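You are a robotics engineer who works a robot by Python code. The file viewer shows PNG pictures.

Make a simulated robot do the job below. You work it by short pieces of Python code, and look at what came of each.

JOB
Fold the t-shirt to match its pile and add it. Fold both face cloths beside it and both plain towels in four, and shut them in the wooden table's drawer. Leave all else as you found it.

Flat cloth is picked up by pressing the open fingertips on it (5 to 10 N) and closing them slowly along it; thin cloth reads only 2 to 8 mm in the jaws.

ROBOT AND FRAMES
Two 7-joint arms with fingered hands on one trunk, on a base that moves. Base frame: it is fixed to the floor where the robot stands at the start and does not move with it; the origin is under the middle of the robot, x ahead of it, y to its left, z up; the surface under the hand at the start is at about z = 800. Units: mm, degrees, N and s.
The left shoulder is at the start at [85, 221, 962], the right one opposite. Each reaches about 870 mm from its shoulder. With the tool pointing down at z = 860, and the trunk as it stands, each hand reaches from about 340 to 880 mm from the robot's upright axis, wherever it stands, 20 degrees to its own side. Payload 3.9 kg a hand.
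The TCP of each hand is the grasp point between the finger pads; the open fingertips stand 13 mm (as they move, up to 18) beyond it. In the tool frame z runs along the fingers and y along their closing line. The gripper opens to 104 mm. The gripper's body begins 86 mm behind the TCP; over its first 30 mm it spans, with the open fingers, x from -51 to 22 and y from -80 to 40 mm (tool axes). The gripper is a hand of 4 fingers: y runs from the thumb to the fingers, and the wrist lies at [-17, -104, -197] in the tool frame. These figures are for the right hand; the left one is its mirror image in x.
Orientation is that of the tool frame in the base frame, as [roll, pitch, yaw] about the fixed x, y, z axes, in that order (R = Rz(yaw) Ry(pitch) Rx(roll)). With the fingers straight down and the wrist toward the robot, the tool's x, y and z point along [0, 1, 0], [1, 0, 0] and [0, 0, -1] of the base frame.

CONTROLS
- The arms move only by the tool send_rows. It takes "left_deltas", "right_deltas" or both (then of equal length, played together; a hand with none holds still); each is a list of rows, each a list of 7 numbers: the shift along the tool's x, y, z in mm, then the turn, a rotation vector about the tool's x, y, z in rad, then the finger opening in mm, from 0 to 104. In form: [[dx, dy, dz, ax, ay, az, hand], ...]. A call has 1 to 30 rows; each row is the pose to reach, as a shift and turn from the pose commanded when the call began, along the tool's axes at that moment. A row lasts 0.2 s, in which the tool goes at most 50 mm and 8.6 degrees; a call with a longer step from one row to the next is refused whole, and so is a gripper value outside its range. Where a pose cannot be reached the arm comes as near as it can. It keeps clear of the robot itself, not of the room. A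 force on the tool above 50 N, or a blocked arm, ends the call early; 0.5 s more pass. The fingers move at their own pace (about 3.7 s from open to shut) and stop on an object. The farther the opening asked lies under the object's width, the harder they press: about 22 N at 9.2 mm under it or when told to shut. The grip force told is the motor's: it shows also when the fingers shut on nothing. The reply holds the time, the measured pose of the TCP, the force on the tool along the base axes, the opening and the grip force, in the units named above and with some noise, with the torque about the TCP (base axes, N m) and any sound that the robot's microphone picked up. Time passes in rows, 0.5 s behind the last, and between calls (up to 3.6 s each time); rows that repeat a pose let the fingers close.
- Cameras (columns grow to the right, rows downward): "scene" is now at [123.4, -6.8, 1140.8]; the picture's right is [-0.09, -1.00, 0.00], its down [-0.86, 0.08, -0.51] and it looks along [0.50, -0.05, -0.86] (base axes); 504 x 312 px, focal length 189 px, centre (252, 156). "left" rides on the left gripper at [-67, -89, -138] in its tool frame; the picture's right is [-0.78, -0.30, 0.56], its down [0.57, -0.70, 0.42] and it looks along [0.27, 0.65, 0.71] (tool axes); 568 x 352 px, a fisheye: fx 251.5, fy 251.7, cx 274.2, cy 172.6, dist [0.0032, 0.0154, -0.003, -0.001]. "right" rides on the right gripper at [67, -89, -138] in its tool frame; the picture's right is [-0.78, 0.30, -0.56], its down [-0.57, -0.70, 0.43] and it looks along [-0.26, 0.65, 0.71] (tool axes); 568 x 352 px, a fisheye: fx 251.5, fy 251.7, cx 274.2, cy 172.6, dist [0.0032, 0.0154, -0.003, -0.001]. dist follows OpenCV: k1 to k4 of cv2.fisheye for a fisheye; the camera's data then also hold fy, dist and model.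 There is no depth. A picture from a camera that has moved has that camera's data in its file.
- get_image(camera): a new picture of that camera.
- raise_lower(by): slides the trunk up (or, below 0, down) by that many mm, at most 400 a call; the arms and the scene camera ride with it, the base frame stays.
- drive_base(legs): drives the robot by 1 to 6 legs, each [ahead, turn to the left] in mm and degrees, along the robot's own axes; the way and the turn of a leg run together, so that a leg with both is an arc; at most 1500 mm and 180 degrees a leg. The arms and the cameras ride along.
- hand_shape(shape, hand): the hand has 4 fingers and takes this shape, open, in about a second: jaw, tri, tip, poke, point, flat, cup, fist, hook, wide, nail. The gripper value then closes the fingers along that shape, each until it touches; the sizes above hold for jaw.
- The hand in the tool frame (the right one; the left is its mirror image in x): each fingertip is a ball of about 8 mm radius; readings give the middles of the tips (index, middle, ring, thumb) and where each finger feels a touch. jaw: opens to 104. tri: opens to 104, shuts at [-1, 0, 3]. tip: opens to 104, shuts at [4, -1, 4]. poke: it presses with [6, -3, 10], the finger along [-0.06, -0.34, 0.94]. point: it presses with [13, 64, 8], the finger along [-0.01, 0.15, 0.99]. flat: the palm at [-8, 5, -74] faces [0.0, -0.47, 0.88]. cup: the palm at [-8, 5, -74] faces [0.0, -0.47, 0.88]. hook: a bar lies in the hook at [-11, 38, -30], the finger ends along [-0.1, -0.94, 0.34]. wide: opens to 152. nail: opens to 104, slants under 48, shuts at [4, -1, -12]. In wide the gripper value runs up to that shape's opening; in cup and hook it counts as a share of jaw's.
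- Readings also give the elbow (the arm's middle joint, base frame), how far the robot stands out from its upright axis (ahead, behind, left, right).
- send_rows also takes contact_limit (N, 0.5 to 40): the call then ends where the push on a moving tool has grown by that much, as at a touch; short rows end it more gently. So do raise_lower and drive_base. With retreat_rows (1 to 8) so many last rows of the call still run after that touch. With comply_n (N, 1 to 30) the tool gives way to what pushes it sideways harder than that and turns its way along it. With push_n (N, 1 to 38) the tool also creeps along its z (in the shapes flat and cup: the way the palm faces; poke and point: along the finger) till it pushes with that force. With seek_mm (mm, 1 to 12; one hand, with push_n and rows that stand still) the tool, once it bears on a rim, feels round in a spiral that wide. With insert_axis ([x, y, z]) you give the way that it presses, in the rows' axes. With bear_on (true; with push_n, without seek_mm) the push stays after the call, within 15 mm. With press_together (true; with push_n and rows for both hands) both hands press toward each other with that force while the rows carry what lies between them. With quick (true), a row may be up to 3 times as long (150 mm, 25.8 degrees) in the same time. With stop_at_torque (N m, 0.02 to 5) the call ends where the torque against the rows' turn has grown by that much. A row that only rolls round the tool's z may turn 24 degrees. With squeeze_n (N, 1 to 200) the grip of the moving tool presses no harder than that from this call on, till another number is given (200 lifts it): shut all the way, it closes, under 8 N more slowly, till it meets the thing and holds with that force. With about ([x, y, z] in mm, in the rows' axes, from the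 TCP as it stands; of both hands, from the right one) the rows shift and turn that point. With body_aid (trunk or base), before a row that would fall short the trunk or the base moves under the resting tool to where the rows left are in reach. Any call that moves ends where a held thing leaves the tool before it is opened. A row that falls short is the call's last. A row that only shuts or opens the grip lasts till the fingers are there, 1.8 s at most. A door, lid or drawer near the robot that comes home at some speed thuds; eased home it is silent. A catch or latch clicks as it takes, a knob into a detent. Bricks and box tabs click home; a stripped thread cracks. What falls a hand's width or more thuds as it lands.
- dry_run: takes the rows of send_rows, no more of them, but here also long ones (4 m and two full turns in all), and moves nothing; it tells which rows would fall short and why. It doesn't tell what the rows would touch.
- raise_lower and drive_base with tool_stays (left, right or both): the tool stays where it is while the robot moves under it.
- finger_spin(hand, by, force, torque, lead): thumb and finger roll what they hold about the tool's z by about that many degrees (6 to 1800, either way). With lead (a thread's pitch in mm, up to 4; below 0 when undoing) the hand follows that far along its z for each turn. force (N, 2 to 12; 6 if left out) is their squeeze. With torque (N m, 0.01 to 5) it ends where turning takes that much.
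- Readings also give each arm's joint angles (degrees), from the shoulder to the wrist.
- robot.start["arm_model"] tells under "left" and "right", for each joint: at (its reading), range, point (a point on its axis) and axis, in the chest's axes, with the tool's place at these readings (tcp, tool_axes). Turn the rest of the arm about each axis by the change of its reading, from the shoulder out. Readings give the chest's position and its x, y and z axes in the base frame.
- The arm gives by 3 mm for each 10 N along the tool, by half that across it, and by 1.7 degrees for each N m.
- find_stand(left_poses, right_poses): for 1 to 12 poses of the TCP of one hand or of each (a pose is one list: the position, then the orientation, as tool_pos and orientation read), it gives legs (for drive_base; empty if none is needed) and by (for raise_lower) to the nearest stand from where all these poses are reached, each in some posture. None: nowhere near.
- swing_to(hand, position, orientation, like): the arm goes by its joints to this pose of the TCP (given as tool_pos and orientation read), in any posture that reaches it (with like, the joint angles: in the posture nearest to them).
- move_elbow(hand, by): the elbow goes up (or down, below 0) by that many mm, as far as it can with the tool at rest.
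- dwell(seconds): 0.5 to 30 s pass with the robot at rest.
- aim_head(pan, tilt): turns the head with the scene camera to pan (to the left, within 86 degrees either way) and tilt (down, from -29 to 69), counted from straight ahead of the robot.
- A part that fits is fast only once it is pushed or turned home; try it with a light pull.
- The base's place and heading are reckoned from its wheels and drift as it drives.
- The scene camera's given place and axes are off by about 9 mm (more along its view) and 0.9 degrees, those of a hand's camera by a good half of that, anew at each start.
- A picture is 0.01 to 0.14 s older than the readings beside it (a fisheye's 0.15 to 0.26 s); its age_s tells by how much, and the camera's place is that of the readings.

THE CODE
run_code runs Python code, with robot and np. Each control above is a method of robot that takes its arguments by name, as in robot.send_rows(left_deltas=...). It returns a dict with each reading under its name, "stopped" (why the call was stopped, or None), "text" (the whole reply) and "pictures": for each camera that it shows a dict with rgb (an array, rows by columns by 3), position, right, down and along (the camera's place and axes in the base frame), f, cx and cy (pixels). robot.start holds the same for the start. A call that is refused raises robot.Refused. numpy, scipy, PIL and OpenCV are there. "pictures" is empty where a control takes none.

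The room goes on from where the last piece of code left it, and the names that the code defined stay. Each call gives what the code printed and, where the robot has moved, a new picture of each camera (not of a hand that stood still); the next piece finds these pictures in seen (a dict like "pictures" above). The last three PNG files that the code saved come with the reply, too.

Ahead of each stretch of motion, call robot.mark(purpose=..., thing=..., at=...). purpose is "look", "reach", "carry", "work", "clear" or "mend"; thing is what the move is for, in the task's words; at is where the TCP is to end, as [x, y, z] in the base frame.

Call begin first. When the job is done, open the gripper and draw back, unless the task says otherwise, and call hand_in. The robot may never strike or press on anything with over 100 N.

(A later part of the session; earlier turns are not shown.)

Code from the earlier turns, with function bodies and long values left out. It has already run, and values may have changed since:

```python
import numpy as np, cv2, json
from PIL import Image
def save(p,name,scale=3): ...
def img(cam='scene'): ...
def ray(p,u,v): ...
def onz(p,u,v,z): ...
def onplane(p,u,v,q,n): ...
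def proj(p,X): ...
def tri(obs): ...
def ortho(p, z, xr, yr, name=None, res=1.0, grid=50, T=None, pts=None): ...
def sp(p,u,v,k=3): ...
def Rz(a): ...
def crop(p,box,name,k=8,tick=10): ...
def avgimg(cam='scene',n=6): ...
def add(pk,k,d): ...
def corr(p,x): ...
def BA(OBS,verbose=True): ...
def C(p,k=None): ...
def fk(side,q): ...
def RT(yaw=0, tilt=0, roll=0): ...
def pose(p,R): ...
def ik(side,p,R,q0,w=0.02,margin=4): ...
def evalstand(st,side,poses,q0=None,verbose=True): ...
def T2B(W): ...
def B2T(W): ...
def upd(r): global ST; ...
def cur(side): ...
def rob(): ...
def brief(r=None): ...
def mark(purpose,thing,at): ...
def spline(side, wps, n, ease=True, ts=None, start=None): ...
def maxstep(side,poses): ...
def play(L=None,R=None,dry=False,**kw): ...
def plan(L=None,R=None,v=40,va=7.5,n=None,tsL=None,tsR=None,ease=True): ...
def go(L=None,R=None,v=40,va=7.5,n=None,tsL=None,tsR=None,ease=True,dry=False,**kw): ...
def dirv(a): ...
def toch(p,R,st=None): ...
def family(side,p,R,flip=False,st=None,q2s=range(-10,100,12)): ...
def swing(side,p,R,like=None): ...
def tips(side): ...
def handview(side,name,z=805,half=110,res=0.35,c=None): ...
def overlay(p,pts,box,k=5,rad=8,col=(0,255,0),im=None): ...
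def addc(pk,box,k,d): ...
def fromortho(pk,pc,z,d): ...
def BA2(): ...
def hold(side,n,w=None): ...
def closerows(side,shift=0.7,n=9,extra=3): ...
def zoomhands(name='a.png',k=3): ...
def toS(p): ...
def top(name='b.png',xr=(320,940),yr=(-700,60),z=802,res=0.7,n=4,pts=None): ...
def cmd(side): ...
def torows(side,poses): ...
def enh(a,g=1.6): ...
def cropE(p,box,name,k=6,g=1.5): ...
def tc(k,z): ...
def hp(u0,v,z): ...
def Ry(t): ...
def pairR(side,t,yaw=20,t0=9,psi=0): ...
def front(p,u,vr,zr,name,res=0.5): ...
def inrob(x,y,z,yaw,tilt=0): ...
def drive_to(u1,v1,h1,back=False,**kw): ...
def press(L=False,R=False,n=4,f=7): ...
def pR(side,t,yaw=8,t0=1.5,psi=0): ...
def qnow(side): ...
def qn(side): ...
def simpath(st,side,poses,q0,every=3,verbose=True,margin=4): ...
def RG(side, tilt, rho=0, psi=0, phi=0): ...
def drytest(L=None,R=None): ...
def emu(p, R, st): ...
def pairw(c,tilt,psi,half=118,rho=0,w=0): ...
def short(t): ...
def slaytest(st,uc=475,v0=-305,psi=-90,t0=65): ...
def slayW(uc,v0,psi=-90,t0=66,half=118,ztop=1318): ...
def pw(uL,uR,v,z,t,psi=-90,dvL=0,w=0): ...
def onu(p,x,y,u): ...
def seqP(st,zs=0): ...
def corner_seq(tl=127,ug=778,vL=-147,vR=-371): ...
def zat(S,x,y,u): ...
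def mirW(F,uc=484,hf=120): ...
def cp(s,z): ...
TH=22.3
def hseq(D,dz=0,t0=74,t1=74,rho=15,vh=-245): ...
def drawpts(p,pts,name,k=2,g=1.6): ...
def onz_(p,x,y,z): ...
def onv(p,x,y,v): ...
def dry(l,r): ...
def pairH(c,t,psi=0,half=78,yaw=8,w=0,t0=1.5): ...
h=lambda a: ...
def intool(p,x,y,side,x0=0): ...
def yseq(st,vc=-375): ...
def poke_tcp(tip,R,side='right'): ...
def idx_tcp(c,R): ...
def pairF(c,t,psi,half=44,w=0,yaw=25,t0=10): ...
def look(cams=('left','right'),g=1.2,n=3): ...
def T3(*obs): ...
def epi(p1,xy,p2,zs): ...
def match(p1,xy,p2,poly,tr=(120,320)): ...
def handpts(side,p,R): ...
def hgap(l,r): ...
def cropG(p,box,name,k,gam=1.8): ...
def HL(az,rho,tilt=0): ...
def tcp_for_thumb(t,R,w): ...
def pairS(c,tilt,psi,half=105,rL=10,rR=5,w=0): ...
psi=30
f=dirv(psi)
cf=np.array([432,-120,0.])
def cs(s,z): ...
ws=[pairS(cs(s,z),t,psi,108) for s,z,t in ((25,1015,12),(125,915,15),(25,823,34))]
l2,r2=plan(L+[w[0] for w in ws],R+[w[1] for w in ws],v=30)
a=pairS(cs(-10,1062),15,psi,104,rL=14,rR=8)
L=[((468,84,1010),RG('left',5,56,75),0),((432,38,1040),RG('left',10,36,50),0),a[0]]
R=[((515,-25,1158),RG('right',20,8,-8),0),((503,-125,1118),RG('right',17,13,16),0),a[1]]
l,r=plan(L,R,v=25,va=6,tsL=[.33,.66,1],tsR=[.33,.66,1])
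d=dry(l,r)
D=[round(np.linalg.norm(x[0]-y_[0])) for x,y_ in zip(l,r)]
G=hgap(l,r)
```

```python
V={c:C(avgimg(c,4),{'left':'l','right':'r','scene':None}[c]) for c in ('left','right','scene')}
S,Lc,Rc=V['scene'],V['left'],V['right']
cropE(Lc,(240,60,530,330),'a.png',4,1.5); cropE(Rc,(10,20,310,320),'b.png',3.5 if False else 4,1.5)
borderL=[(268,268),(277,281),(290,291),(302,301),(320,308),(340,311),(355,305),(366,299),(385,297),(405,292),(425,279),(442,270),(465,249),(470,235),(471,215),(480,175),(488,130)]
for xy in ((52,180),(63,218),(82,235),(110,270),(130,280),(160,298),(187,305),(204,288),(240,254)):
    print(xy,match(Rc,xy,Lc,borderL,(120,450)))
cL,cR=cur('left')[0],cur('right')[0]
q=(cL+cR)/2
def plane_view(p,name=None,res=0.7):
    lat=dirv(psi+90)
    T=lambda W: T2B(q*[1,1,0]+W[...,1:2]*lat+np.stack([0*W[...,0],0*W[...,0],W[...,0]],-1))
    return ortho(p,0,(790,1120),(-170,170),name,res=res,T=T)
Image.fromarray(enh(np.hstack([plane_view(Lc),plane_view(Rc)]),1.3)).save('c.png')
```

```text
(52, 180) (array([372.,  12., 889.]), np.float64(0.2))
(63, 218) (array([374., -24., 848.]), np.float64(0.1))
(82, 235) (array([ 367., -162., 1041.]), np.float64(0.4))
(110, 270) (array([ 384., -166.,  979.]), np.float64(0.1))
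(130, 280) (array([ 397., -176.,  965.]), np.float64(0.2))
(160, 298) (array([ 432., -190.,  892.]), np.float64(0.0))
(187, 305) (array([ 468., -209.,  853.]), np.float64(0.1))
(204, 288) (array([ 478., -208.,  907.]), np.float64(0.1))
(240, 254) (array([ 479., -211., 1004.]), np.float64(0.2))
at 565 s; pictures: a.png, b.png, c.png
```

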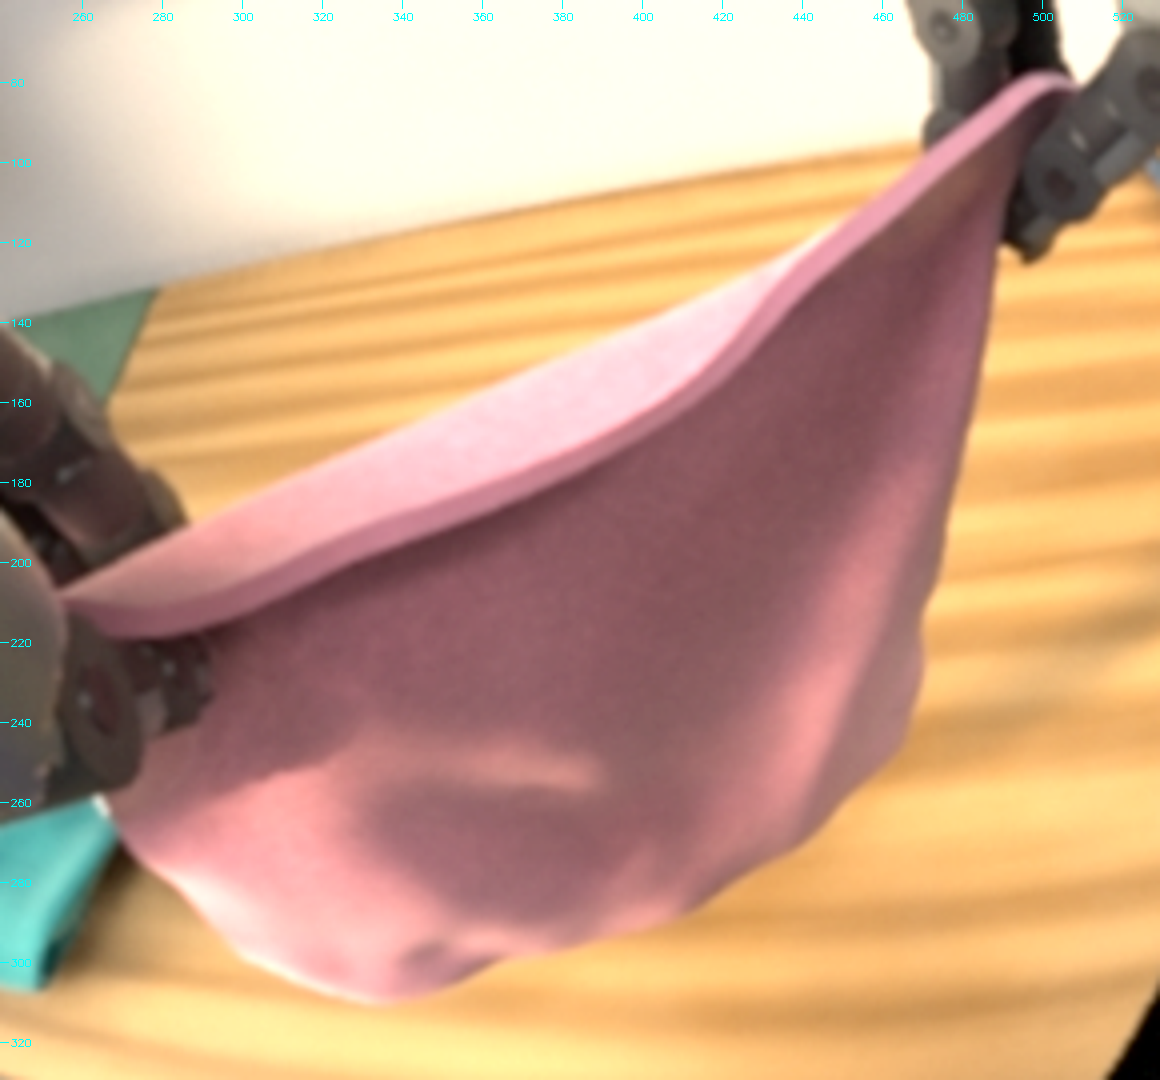

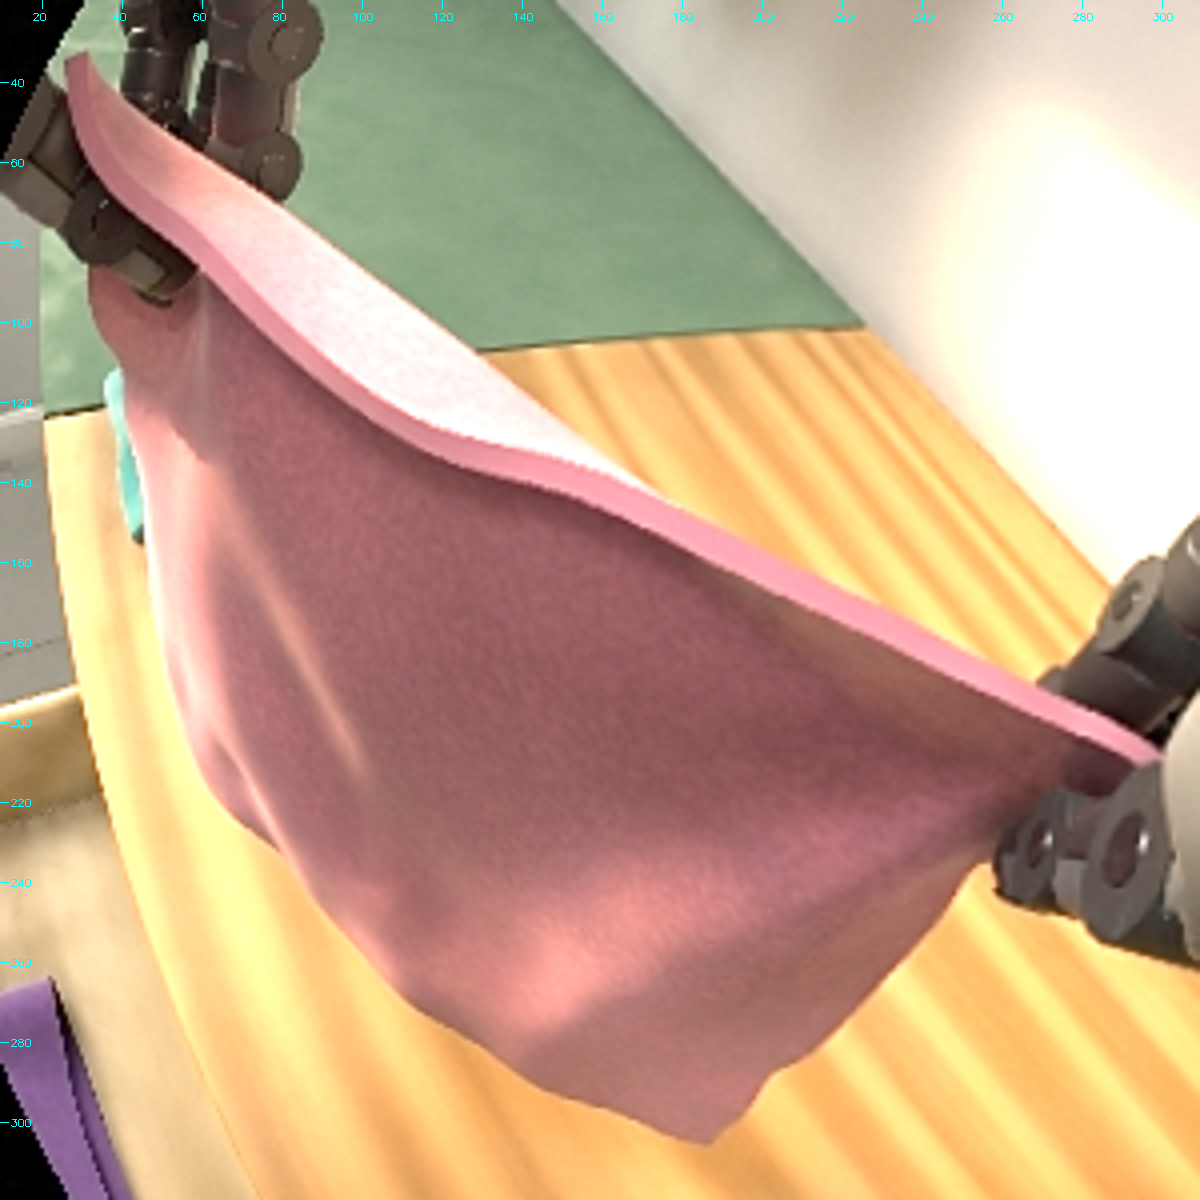

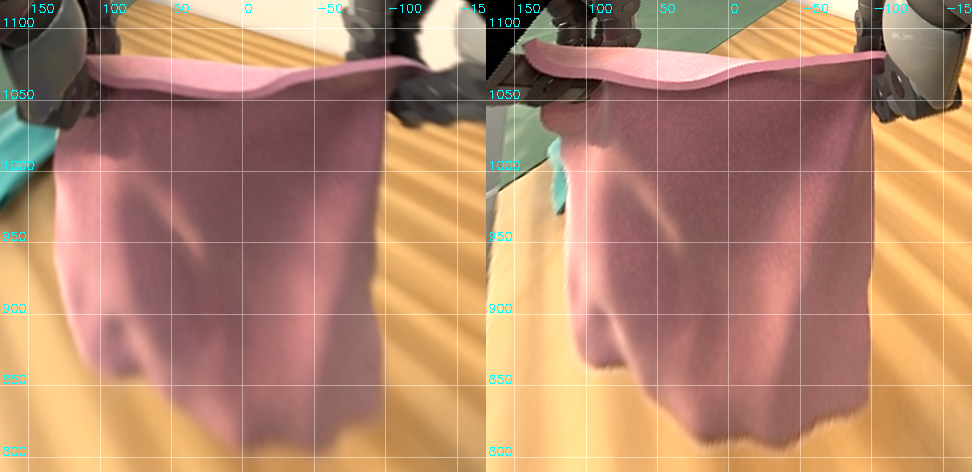

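```python
lat=dirv(psi+90); f=dirv(psi)
def loc(X): X=np.array(X,float); return [round((X-q)@f),round((X-q)@lat),round(X[2])]
for nm,a_,b_ in (('notch',(362,299),(78,230)),('dimple',(347,296),(65,209)),('low',(335,310),(63,219)),('bump',(410,289),(110,269)),('bump2',(442,270),(146,293)),('D',(465,248),(187,305)),('side',(470,216),(203,288)),('crease',(385,254),(98,213)),('leftside',(300,299),(52,182))):
    X,e=T3((Lc,*a_),(Rc,*b_)); print(nm,X,loc(X),e)
print(loc(B2T(Lc['position'])),loc(B2T(Rc['position'])),loc(B2T(S['position'])))
cropE(S,(220,70,330,160),'a.png',9,1.2)
```

```text
notch [385. -62. 869.] [-1, 73, 869] [0.7, 0.7]
dimple [375. -52. 908.] [-5, 87, 908] [0.5, 0.5]
low [374. -23. 846.] [9, 113, 846] [0.8, 0.8]
bump [ 403. -122.  855.] [-16, 12, 855] [1.3, 1.3]
bump2 [ 432. -167.  843.] [-13, -41, 843] [0.8, 0.8]
D [ 475. -208.  825.] [3, -98, 825] [3.2, 3.2]
side [ 481. -207.  895.] [9, -100, 895] [1.6, 1.6]
crease [403. -97. 953.] [-3, 34, 953] [0.9, 0.9]
leftside [373.  14. 885.] [26, 145, 885] [1.8, 1.8]
[-123, 74, 1183] [-118, -60, 1178] [-382, 264, 1405]
at 565 s; pictures: a.png
```

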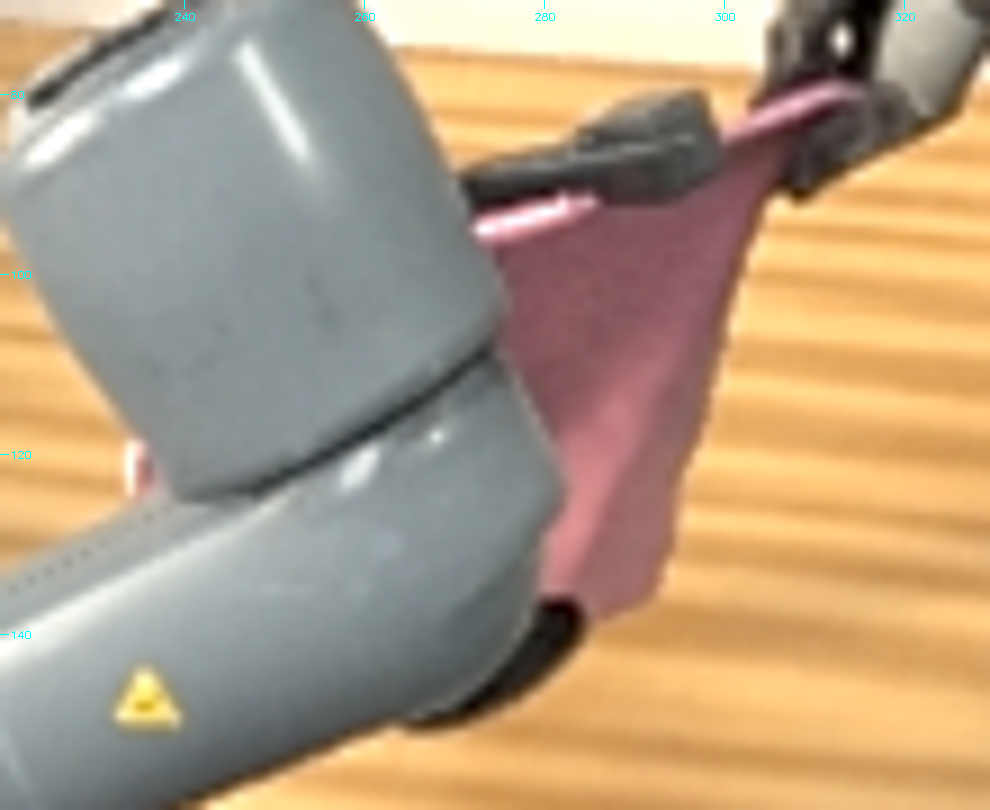

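```python
ws=[pairS(cs(s,z),t,psi,107,rL=13,rR=7) for s,z,t in ((15,1038,14),(55,1015,12),(95,975,12))]
l,r=plan([w[0] for w in ws],[w[1] for w in ws],v=16,va=5)
d=dry(l,r); print(len(l),d)
mark('work','face cloths',ws[-1][0][0]); play(l,r); brief()
V={c:C(avgimg(c,2),{'left':'l','right':'r','scene':None}[c]) for c in ('left','right','scene')}
S,Lc,Rc=V['scene'],V['left'],V['right']
Image.fromarray(enh(Lc['rgb'],1.3)).resize((1136,704),Image.LANCZOS).save('a.png')
Image.fromarray(enh(Rc['rgb'],1.3)).resize((1136,704),Image.LANCZOS).save('b.png')
def sview(p,z=803,sr=(-80,200),lr=(-180,180),res=0.7,pts=None):
    T=lambda W: T2B(cf+W[...,0:1]*f+W[...,1:2]*lat+W[...,2:3]*np.array([0,0,1.]))
    return ortho(p,z,sr,lr,None,res=res,T=T,pts=pts)
Image.fromarray(enh(np.hstack([sview(Lc),sview(Rc)]),1.3)).save('c.png')
```

```text
12 every row is in reach
t 567.8 stopped None rob [-155.6 -101.5   10.6 1200.2]
  l [460.3  20.1 974.9] z [0.29, -0.09, -0.95] yaw 29.8 F [0.0, -0.2, -0.1] w 1.9 g 22.3 q [41, 21, -48, 102, 0, -88, 81] elb [  74.  225. 1007.]
  r [ 568.4 -165.   974.8] z [0.12, 0.21, -0.97] yaw 30.1 F [0.5, -0.4, -0.4] w 0.0 g 21.8 q [39, 49, -32, 96, 53, -53, 21] elb [ 174. -458. 1073.]
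   | left joints allow a turn about the tool's z of: [250.0, -50.0]
   | right joints allow a turn about the tool's z of: [150.0, -80.0]
at 568 s; pictures: scene, right, left, a.png, b.png, c.png
```

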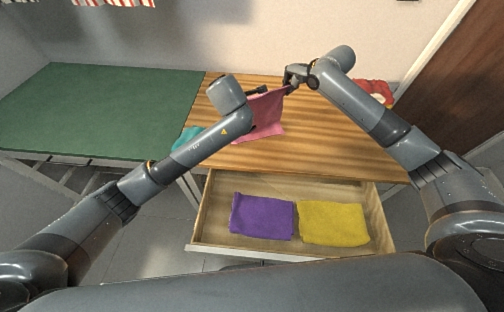

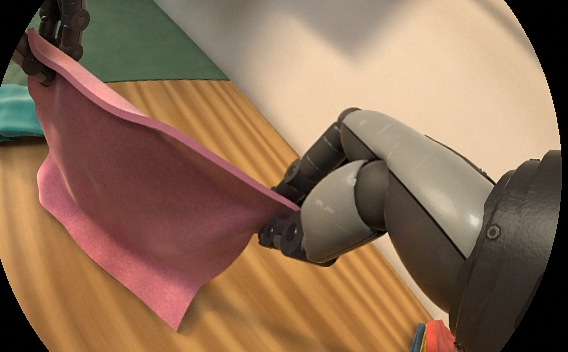

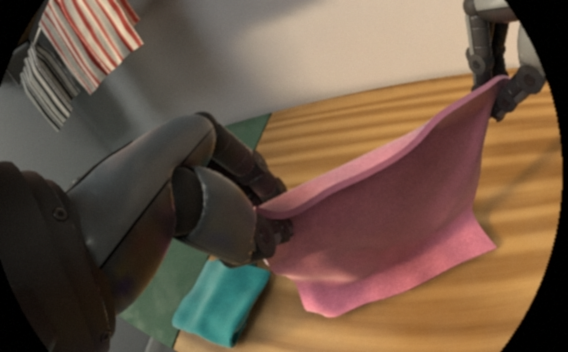

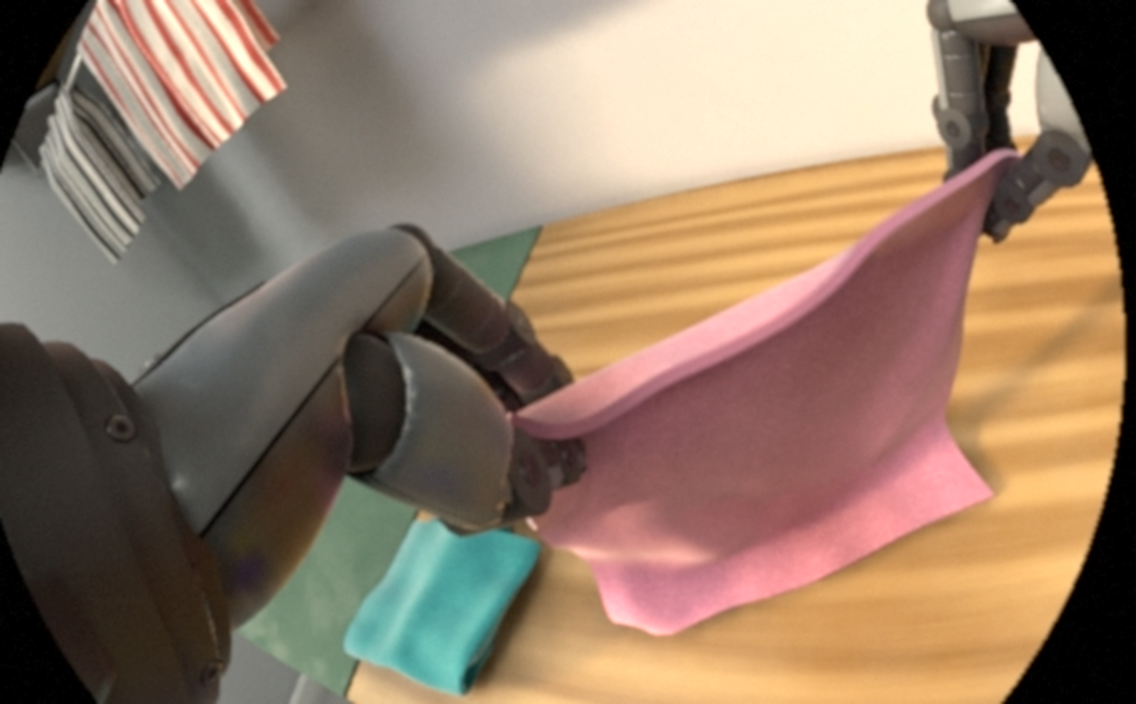

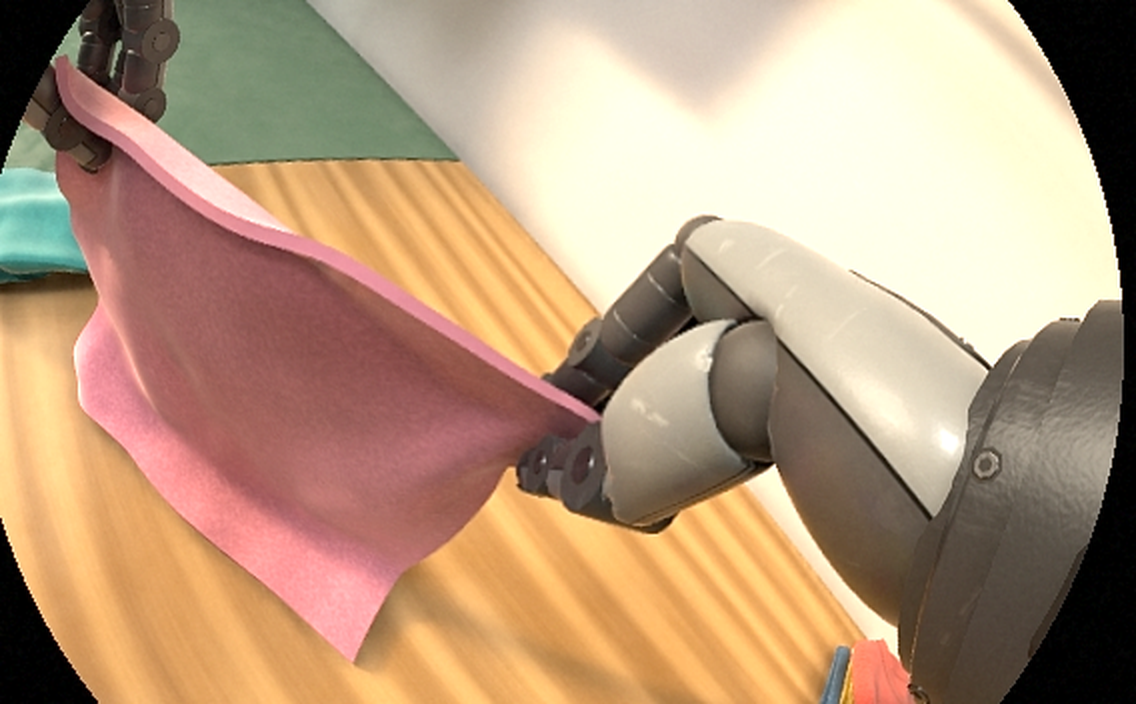

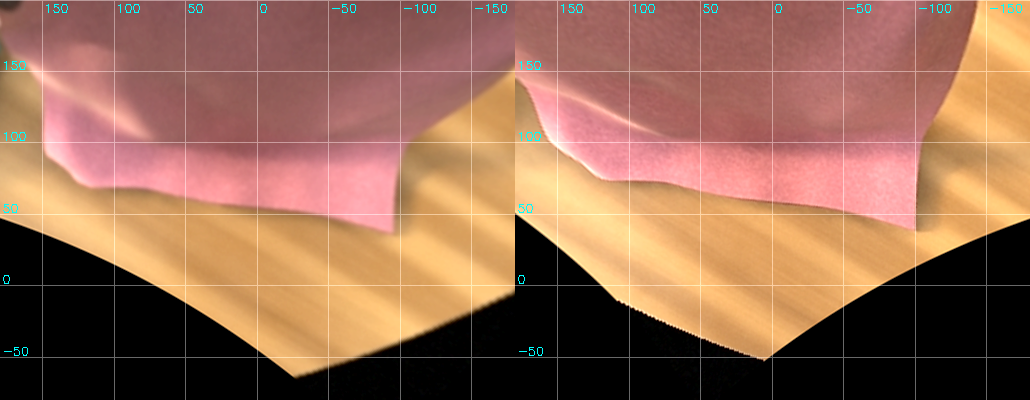

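```python
V={c:C(avgimg(c,6),{'left':'l','right':'r','scene':None}[c]) for c in ('left','right','scene')}
S,Lc,Rc=V['scene'],V['left'],V['right']
cropE(Lc,(260,245,400,335),'a.png',8,1.2); cropE(Rc,(10,110,120,250),'b.png',7,1.2)
def loc(X): X=np.array(X,float); return [round((X-cf)@f),round((X-cf)@lat),round(X[2])]
for nm,a_,b_ in (('k1',(333,317),(41,201)),('k2',(305,309),(37,176)),('k3',(296,282),(49,152)),('D',(496,247),(178,331)),('A?',(256,207),(30,28))):
    X,e=T3((Lc,*a_),(Rc,*b_)); print(nm,X,loc(X),e)
```

```text
k1 [436.  21. 802.] [74, 120, 802] [3.5, 3.5]
k2 [440.  54. 810.] [94, 147, 810] [2.2, 2.2]
k3 [463.  59. 843.] [116, 140, 843] [1.2, 1.2]
D [ 521. -189.  785.] [43, -104, 785] [1.1, 1.1]
A? [ 446.   11. 1015.] [78, 106, 1015] [3.0, 3.0]
at 568 s; pictures: a.png, b.png
```

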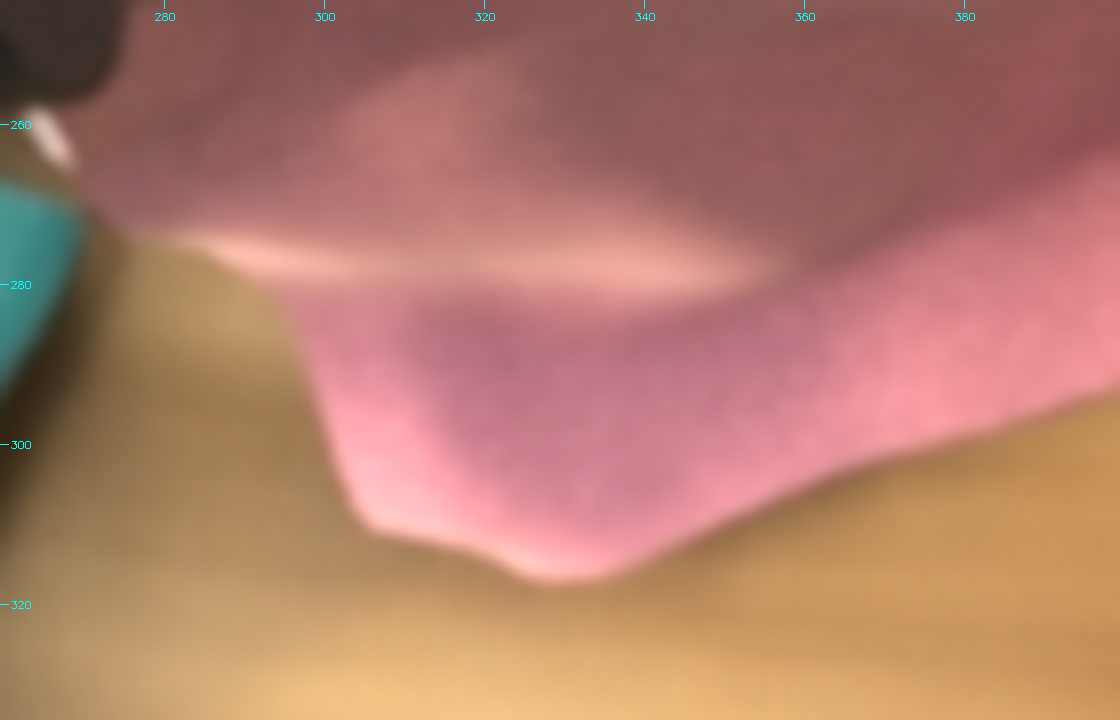

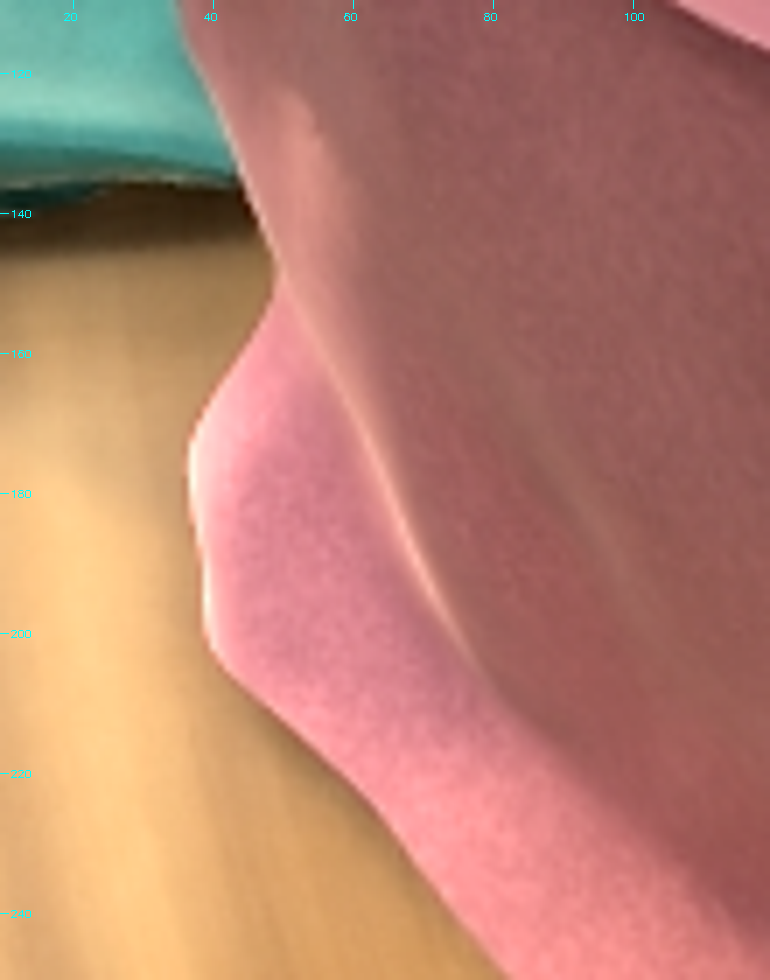

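```python
def pair2(sL,zL,sR,zR,t,latL=112,latR=-101,rL=13,rR=7,w=0,dpsi=-6):
    return (cf+sL*f+latL*lat+[0,0,zL],RG('left',t,rL,psi+dpsi),w),(cf+sR*f+latR*lat+[0,0,zR],RG('right',t,rR,psi+dpsi),w)
ws=[pair2(150,942,135,945,12,110,-104,dpsi=-3),pair2(188,914,160,918,15),pair2(132,860,102,862,28,115,-97,dpsi=-8)]
l1,r1=plan([w[0] for w in ws[:2]],[w[1] for w in ws[:2]],v=20,va=5)
st=lambda x:(x[-1][0],x[-1][1],x[-1][2])
l2=spline('left',[ws[2][0]],7,True,None,start=st(l1)); r2=spline('right',[ws[2][1]],7,True,None,start=st(r1))
l,r=l1+l2,r1+r2
d=dry(l,r); print(len(l),d,[round(np.linalg.norm(x[0]-y_[0])) for x,y_ in zip(l,r)],hgap(l,r))
def snap(n=2):
    global V,S,Lc,Rc
    V={c:C(avgimg(c,n),{'left':'l','right':'r','scene':None}[c]) for c in ('left','right','scene')}
    S,Lc,Rc=V['scene'],V['left'],V['right']
def big(p,name,g=1.3): Image.fromarray(enh(p['rgb'],g)).resize((p['rgb'].shape[1]*2,p['rgb'].shape[0]*2),Image.LANCZOS).save(name)
if d.startswith('every'):
    mark('work','face cloths',ws[-1][0][0]); play(l,r); brief(); snap(); big(Lc,'a.png'); big(Rc,'b.png')
    Image.fromarray(enh(np.hstack([sview(Lc,sr=(-30,250)),sview(Rc,sr=(-30,250))]),1.3)).save('c.png')
```

```text
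15 every row is in reach [214, 214, 214, 214, 215, 215, 215, 215, 215, 215, 215, 214, 214, 214, 214] [131, 131, 131, 131, 131, 131, 131, 131, 131, 131, 131, 130, 130, 130, 130]
t 571.8 stopped None rob [-155.6 -101.5   10.6 1201.1]
  l [488.   45.  859.5] z [0.51, -0.04, -0.86] yaw 22.3 F [-0.2, 0.2, -0.1] w 1.9 g 22.1 q [30, 25, -55, 87, -26, -56, 93] elb [ 23. 242. 976.]
  r [ 568.  -153.3  862.2] z [0.38, 0.29, -0.88] yaw 22.2 F [1.2, -0.4, -0.6] w 0.0 g 22.0 q [21, 35, -32, 89, 15, -27, 36] elb [ 109. -428.  984.]
   | left joints allow a turn about the tool's z of: [360.0, -90.0]
   | right joints allow a turn about the tool's z of: [180.0, -30.0]
at 572 s; pictures: scene, right, left, a.png, b.png, c.png
```

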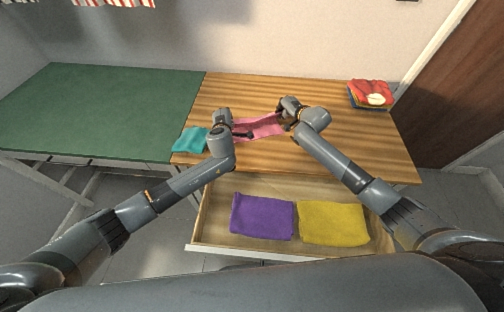

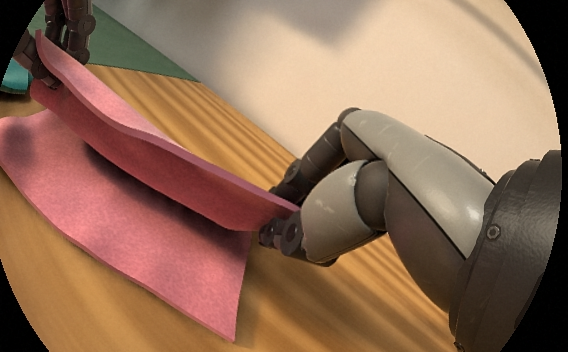

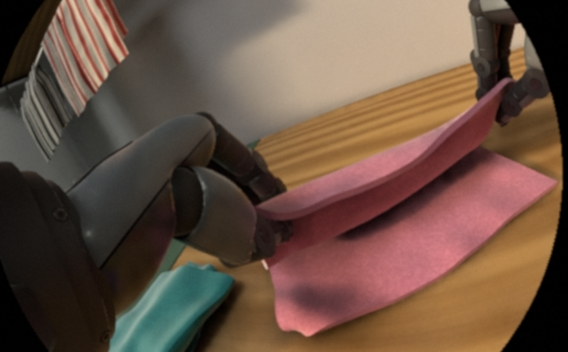

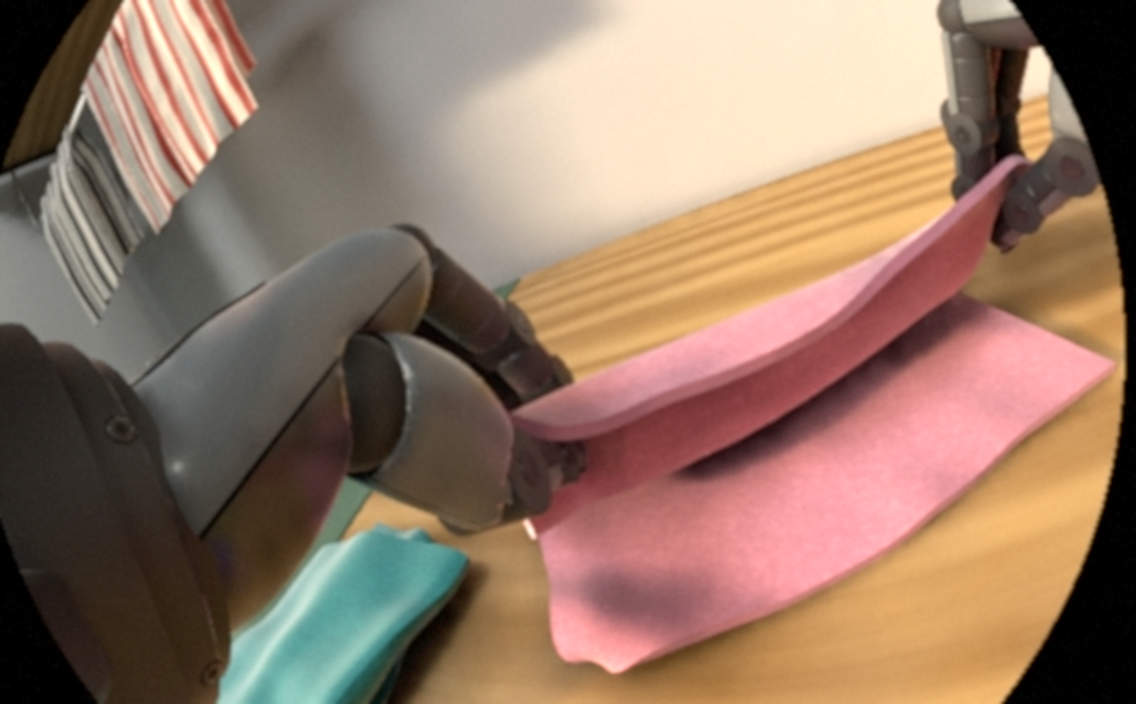

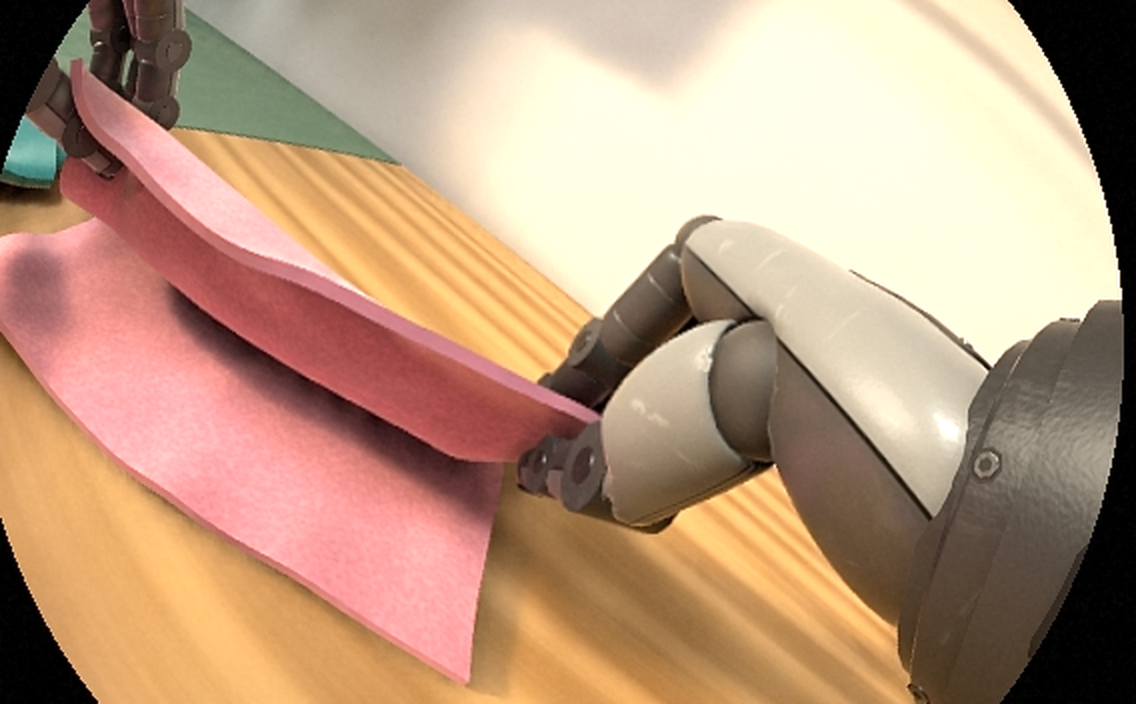

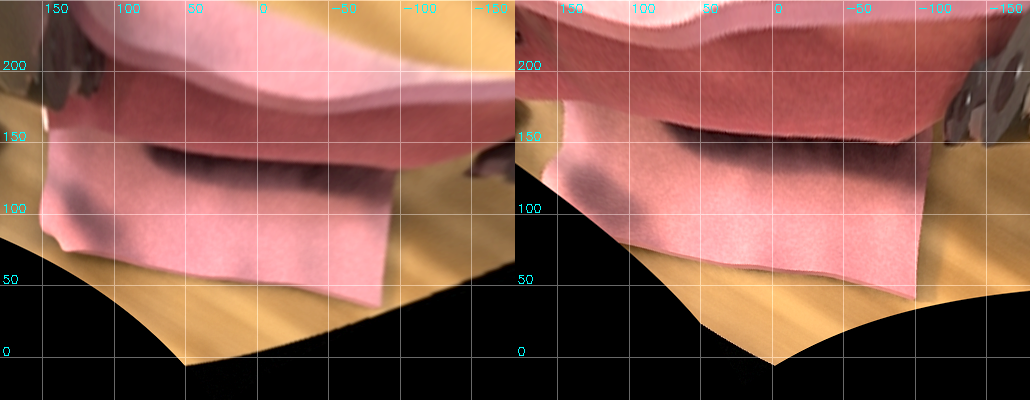

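```python
w_=pair2(102,824,65,826,36,118,-92,dpsi=-9)
l,r=plan([w_[0]],[w_[1]],v=12,va=4)
print(len(l),dry(l,r))
mark('work','face cloths',w_[0][0]); play(l,r); brief(); snap(); big(Lc,'a.png'); big(Rc,'b.png')
Image.fromarray(enh(np.hstack([sview(Lc,808,sr=(-30,250)),sview(S,808,sr=(-30,250))]),1.2)).save('c.png')
```

```text
6 every row is in reach
t 573.7 stopped None rob [-155.6 -101.5   10.6 1201.1]
  l [462.2  33.3 824.4] z [0.61, -0.0, -0.79] yaw 20.8 F [-0.1, 0.3, 0.0] w 1.9 g 22.1 q [24, 24, -59, 83, -45, -53, 105] elb [ -4. 238. 960.]
  r [ 534.  -167.1  826.1] z [0.5, 0.32, -0.81] yaw 21.0 F [1.3, -0.2, -0.2] w 0.0 g 22.4 q [8, 26, -24, 89, 0, -15, 34] elb [  43. -409.  943.]
   | left joints allow a turn about the tool's z of: [360.0, -70.0]
   | right joints allow a turn about the tool's z of: [30.0, -320.0]
at 574 s; pictures: scene, right, left, a.png, b.png, c.png
```

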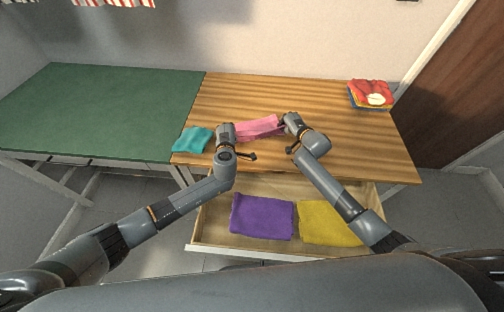

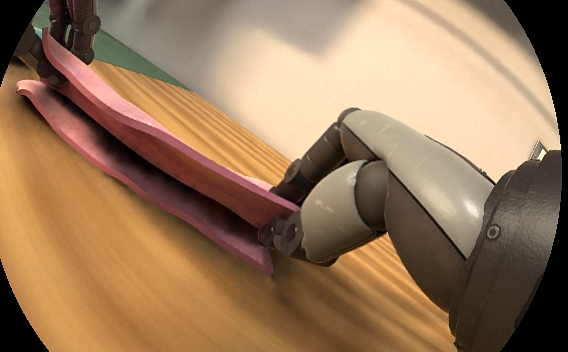

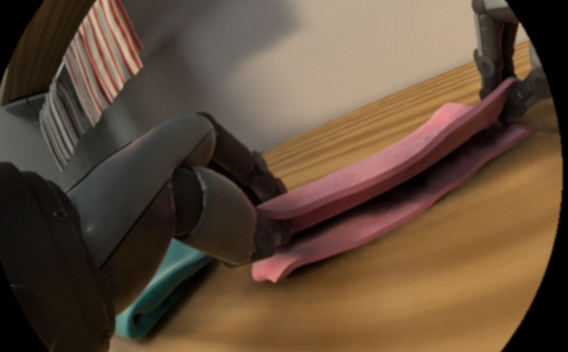

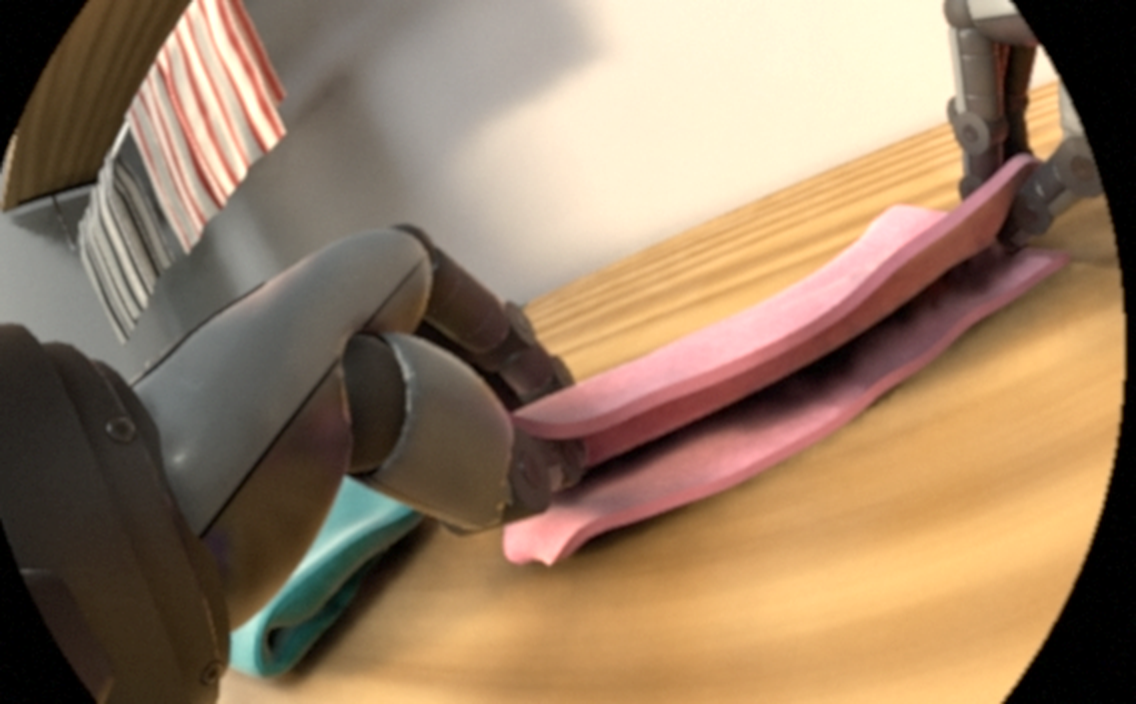

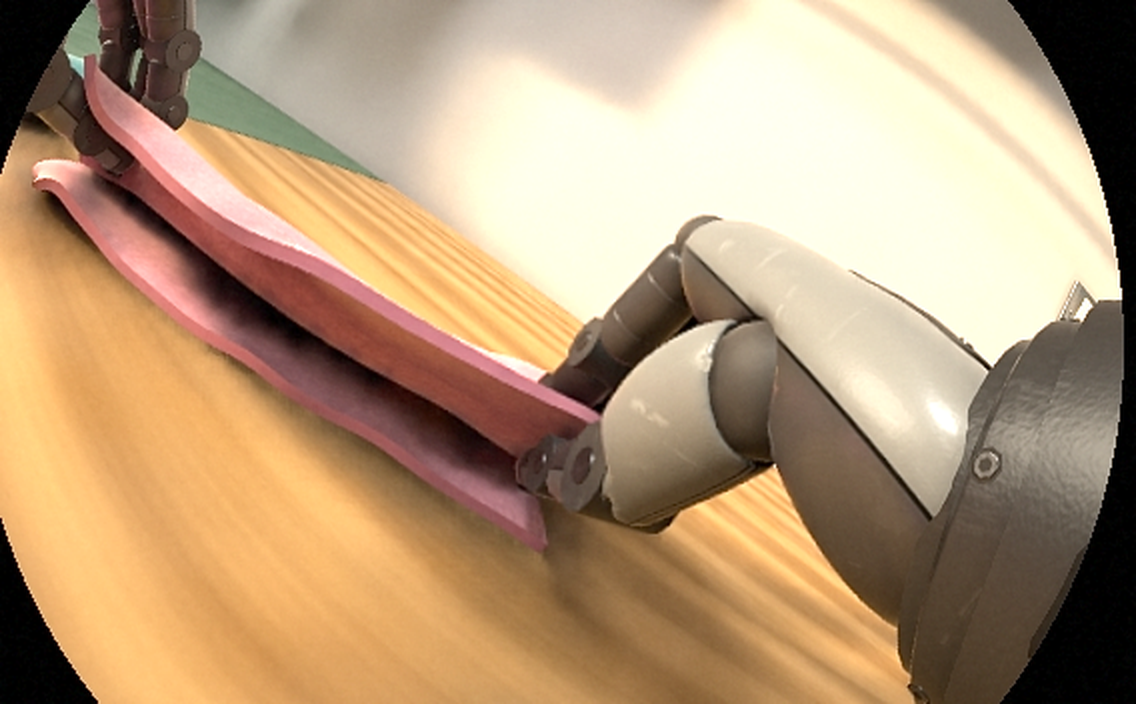

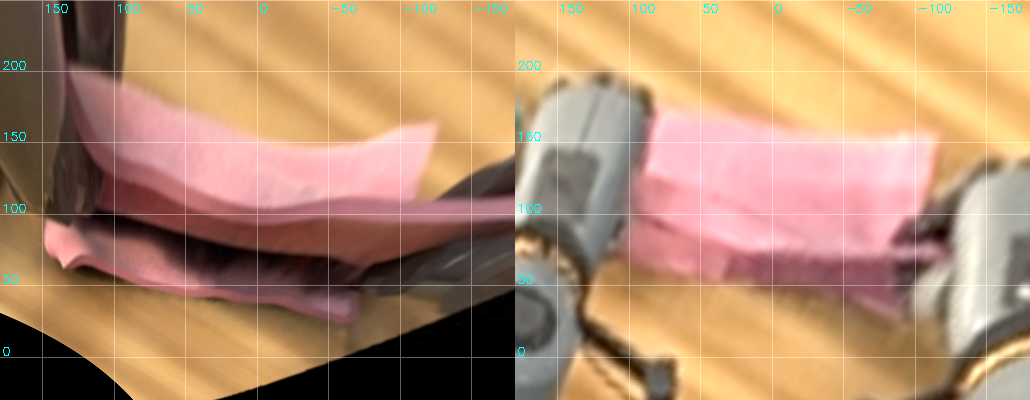

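```python
for nm,a_,b_ in (('D',(535,130),(272,275)),('Bnotch',(275,282),(17,91))):
    X,e=T3((Lc,*a_),(Rc,*b_)); print(nm,X,loc(X),e)
print('D on z',loc(onz_(Rc,272,275,803)),loc(onz_(Lc,535,130,803)))
for xy in ((40,115),(65,143),(100,168),(150,200),(200,230)): print('bottom edge',loc(onz_(Rc,*xy,802)))
for xy in ((300,263),(350,246),(400,224),(450,190),(500,155)): print('bottom edge L',loc(onz_(Lc,*xy,802)))
topL=[(257,208),(270,217),(290,215),(310,203),(350,189),(390,172),(420,153),(440,135),(470,110),(500,86),(512,78)]
for xy in ((60,74),(85,95),(120,124),(165,139),(210,163),(260,190)):
    X,e=match(Rc,xy,Lc,topL,(80,300)); print('top edge',loc(X),e)
for sd in ('left','right'): print(sd,loc(cur(sd)[0]),[loc(t) for t in tips(sd)])
p,R=cur('left'); print('A',loc(B2T(onplane(Rc,45,28,T2B(p),Rz(TH)@R[:,1]))))
```

```text
D [ 521. -188.  794.] [43, -103, 794] [6.1, 6.1]
Bnotch [437.  43. 799.] [86, 139, 799] [6.3, 6.3]
D on z [40, -101, 803] [26, -73, 803]
bottom edge [82, 98, 802]
bottom edge [69, 60, 802]
bottom edge [66, 27, 802]
bottom edge [62, -13, 802]
bottom edge [57, -50, 802]
bottom edge L [76, 118, 802]
bottom edge L [63, 87, 802]
bottom edge L [53, 56, 802]
bottom edge L [48, 16, 802]
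bottom edge L [38, -33, 802]
top edge [125, 123, 823] 0.3
top edge [3, 20, 862] 0.4
top edge [23, 11, 852] 0.3
top edge [7, -12, 862] 4.2
top edge [16, -31, 859] 7.4
top edge [33, -59, 853] 10.2
left [103, 118, 824] [[111, 108, 829], [115, 126, 825], [113, 145, 821], [101, 117, 822]]
right [65, -92, 826] [[70, -85, 826], [68, -103, 823], [61, -120, 823], [60, -93, 818]]
A [75, 116, 862]
at 574 s; pictures: none, as the robot has not moved
```

```python
fd=dirv(21)
def rel(side,fw,back):
    p,R=cur(side)
    return [(p+fw*fd+[0,0,1],R,10),(p+(fw-8)*fd+[0,0,5],R,20),(p-back*fd+[0,0,11],R,22),(p-(back+18)*fd+[0,0,42],R,30)]
l,r=plan(rel('left',6,40),rel('right',2,34),n=13,tsL=[.15,.32,.72,1],tsR=[.15,.32,.72,1],v=14,ease=False)
print(len(l),dry(l,r))
mark('clear','face cloths',l[-1][0]); play(l,r); brief(); snap(); big(Lc,'a.png'); big(Rc,'b.png')
Image.fromarray(enh(np.hstack([sview(Lc,808,sr=(-30,250)),sview(S,808,sr=(-30,250))]),1.2)).save('c.png')
```

```text
13 every row is in reach
t 576.9 stopped None rob [-155.6 -101.5   10.6 1201.3]
  l [407.7  12.9 866.1] z [0.61, -0.0, -0.79] yaw 21.0 F [-0.2, 0.3, -0.3] w 29.6 g 0.0 q [20, 27, -60, 99, -44, -62, 98] elb [-31. 251. 954.]
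  r [ 485.1 -185.9  867.7] z [0.5, 0.32, -0.81] yaw 21.2 F [1.5, -0.7, -0.5] w 28.9 g 0.0 q [0, 32, -23, 106, 0, -21, 36] elb [   3. -447.  950.]
   | left joints allow a turn about the tool's z of: [250.0, -60.0]
   | right joints allow a turn about the tool's z of: [40.0, -310.0]
at 577 s; pictures: scene, right, left, a.png, b.png, c.png
```

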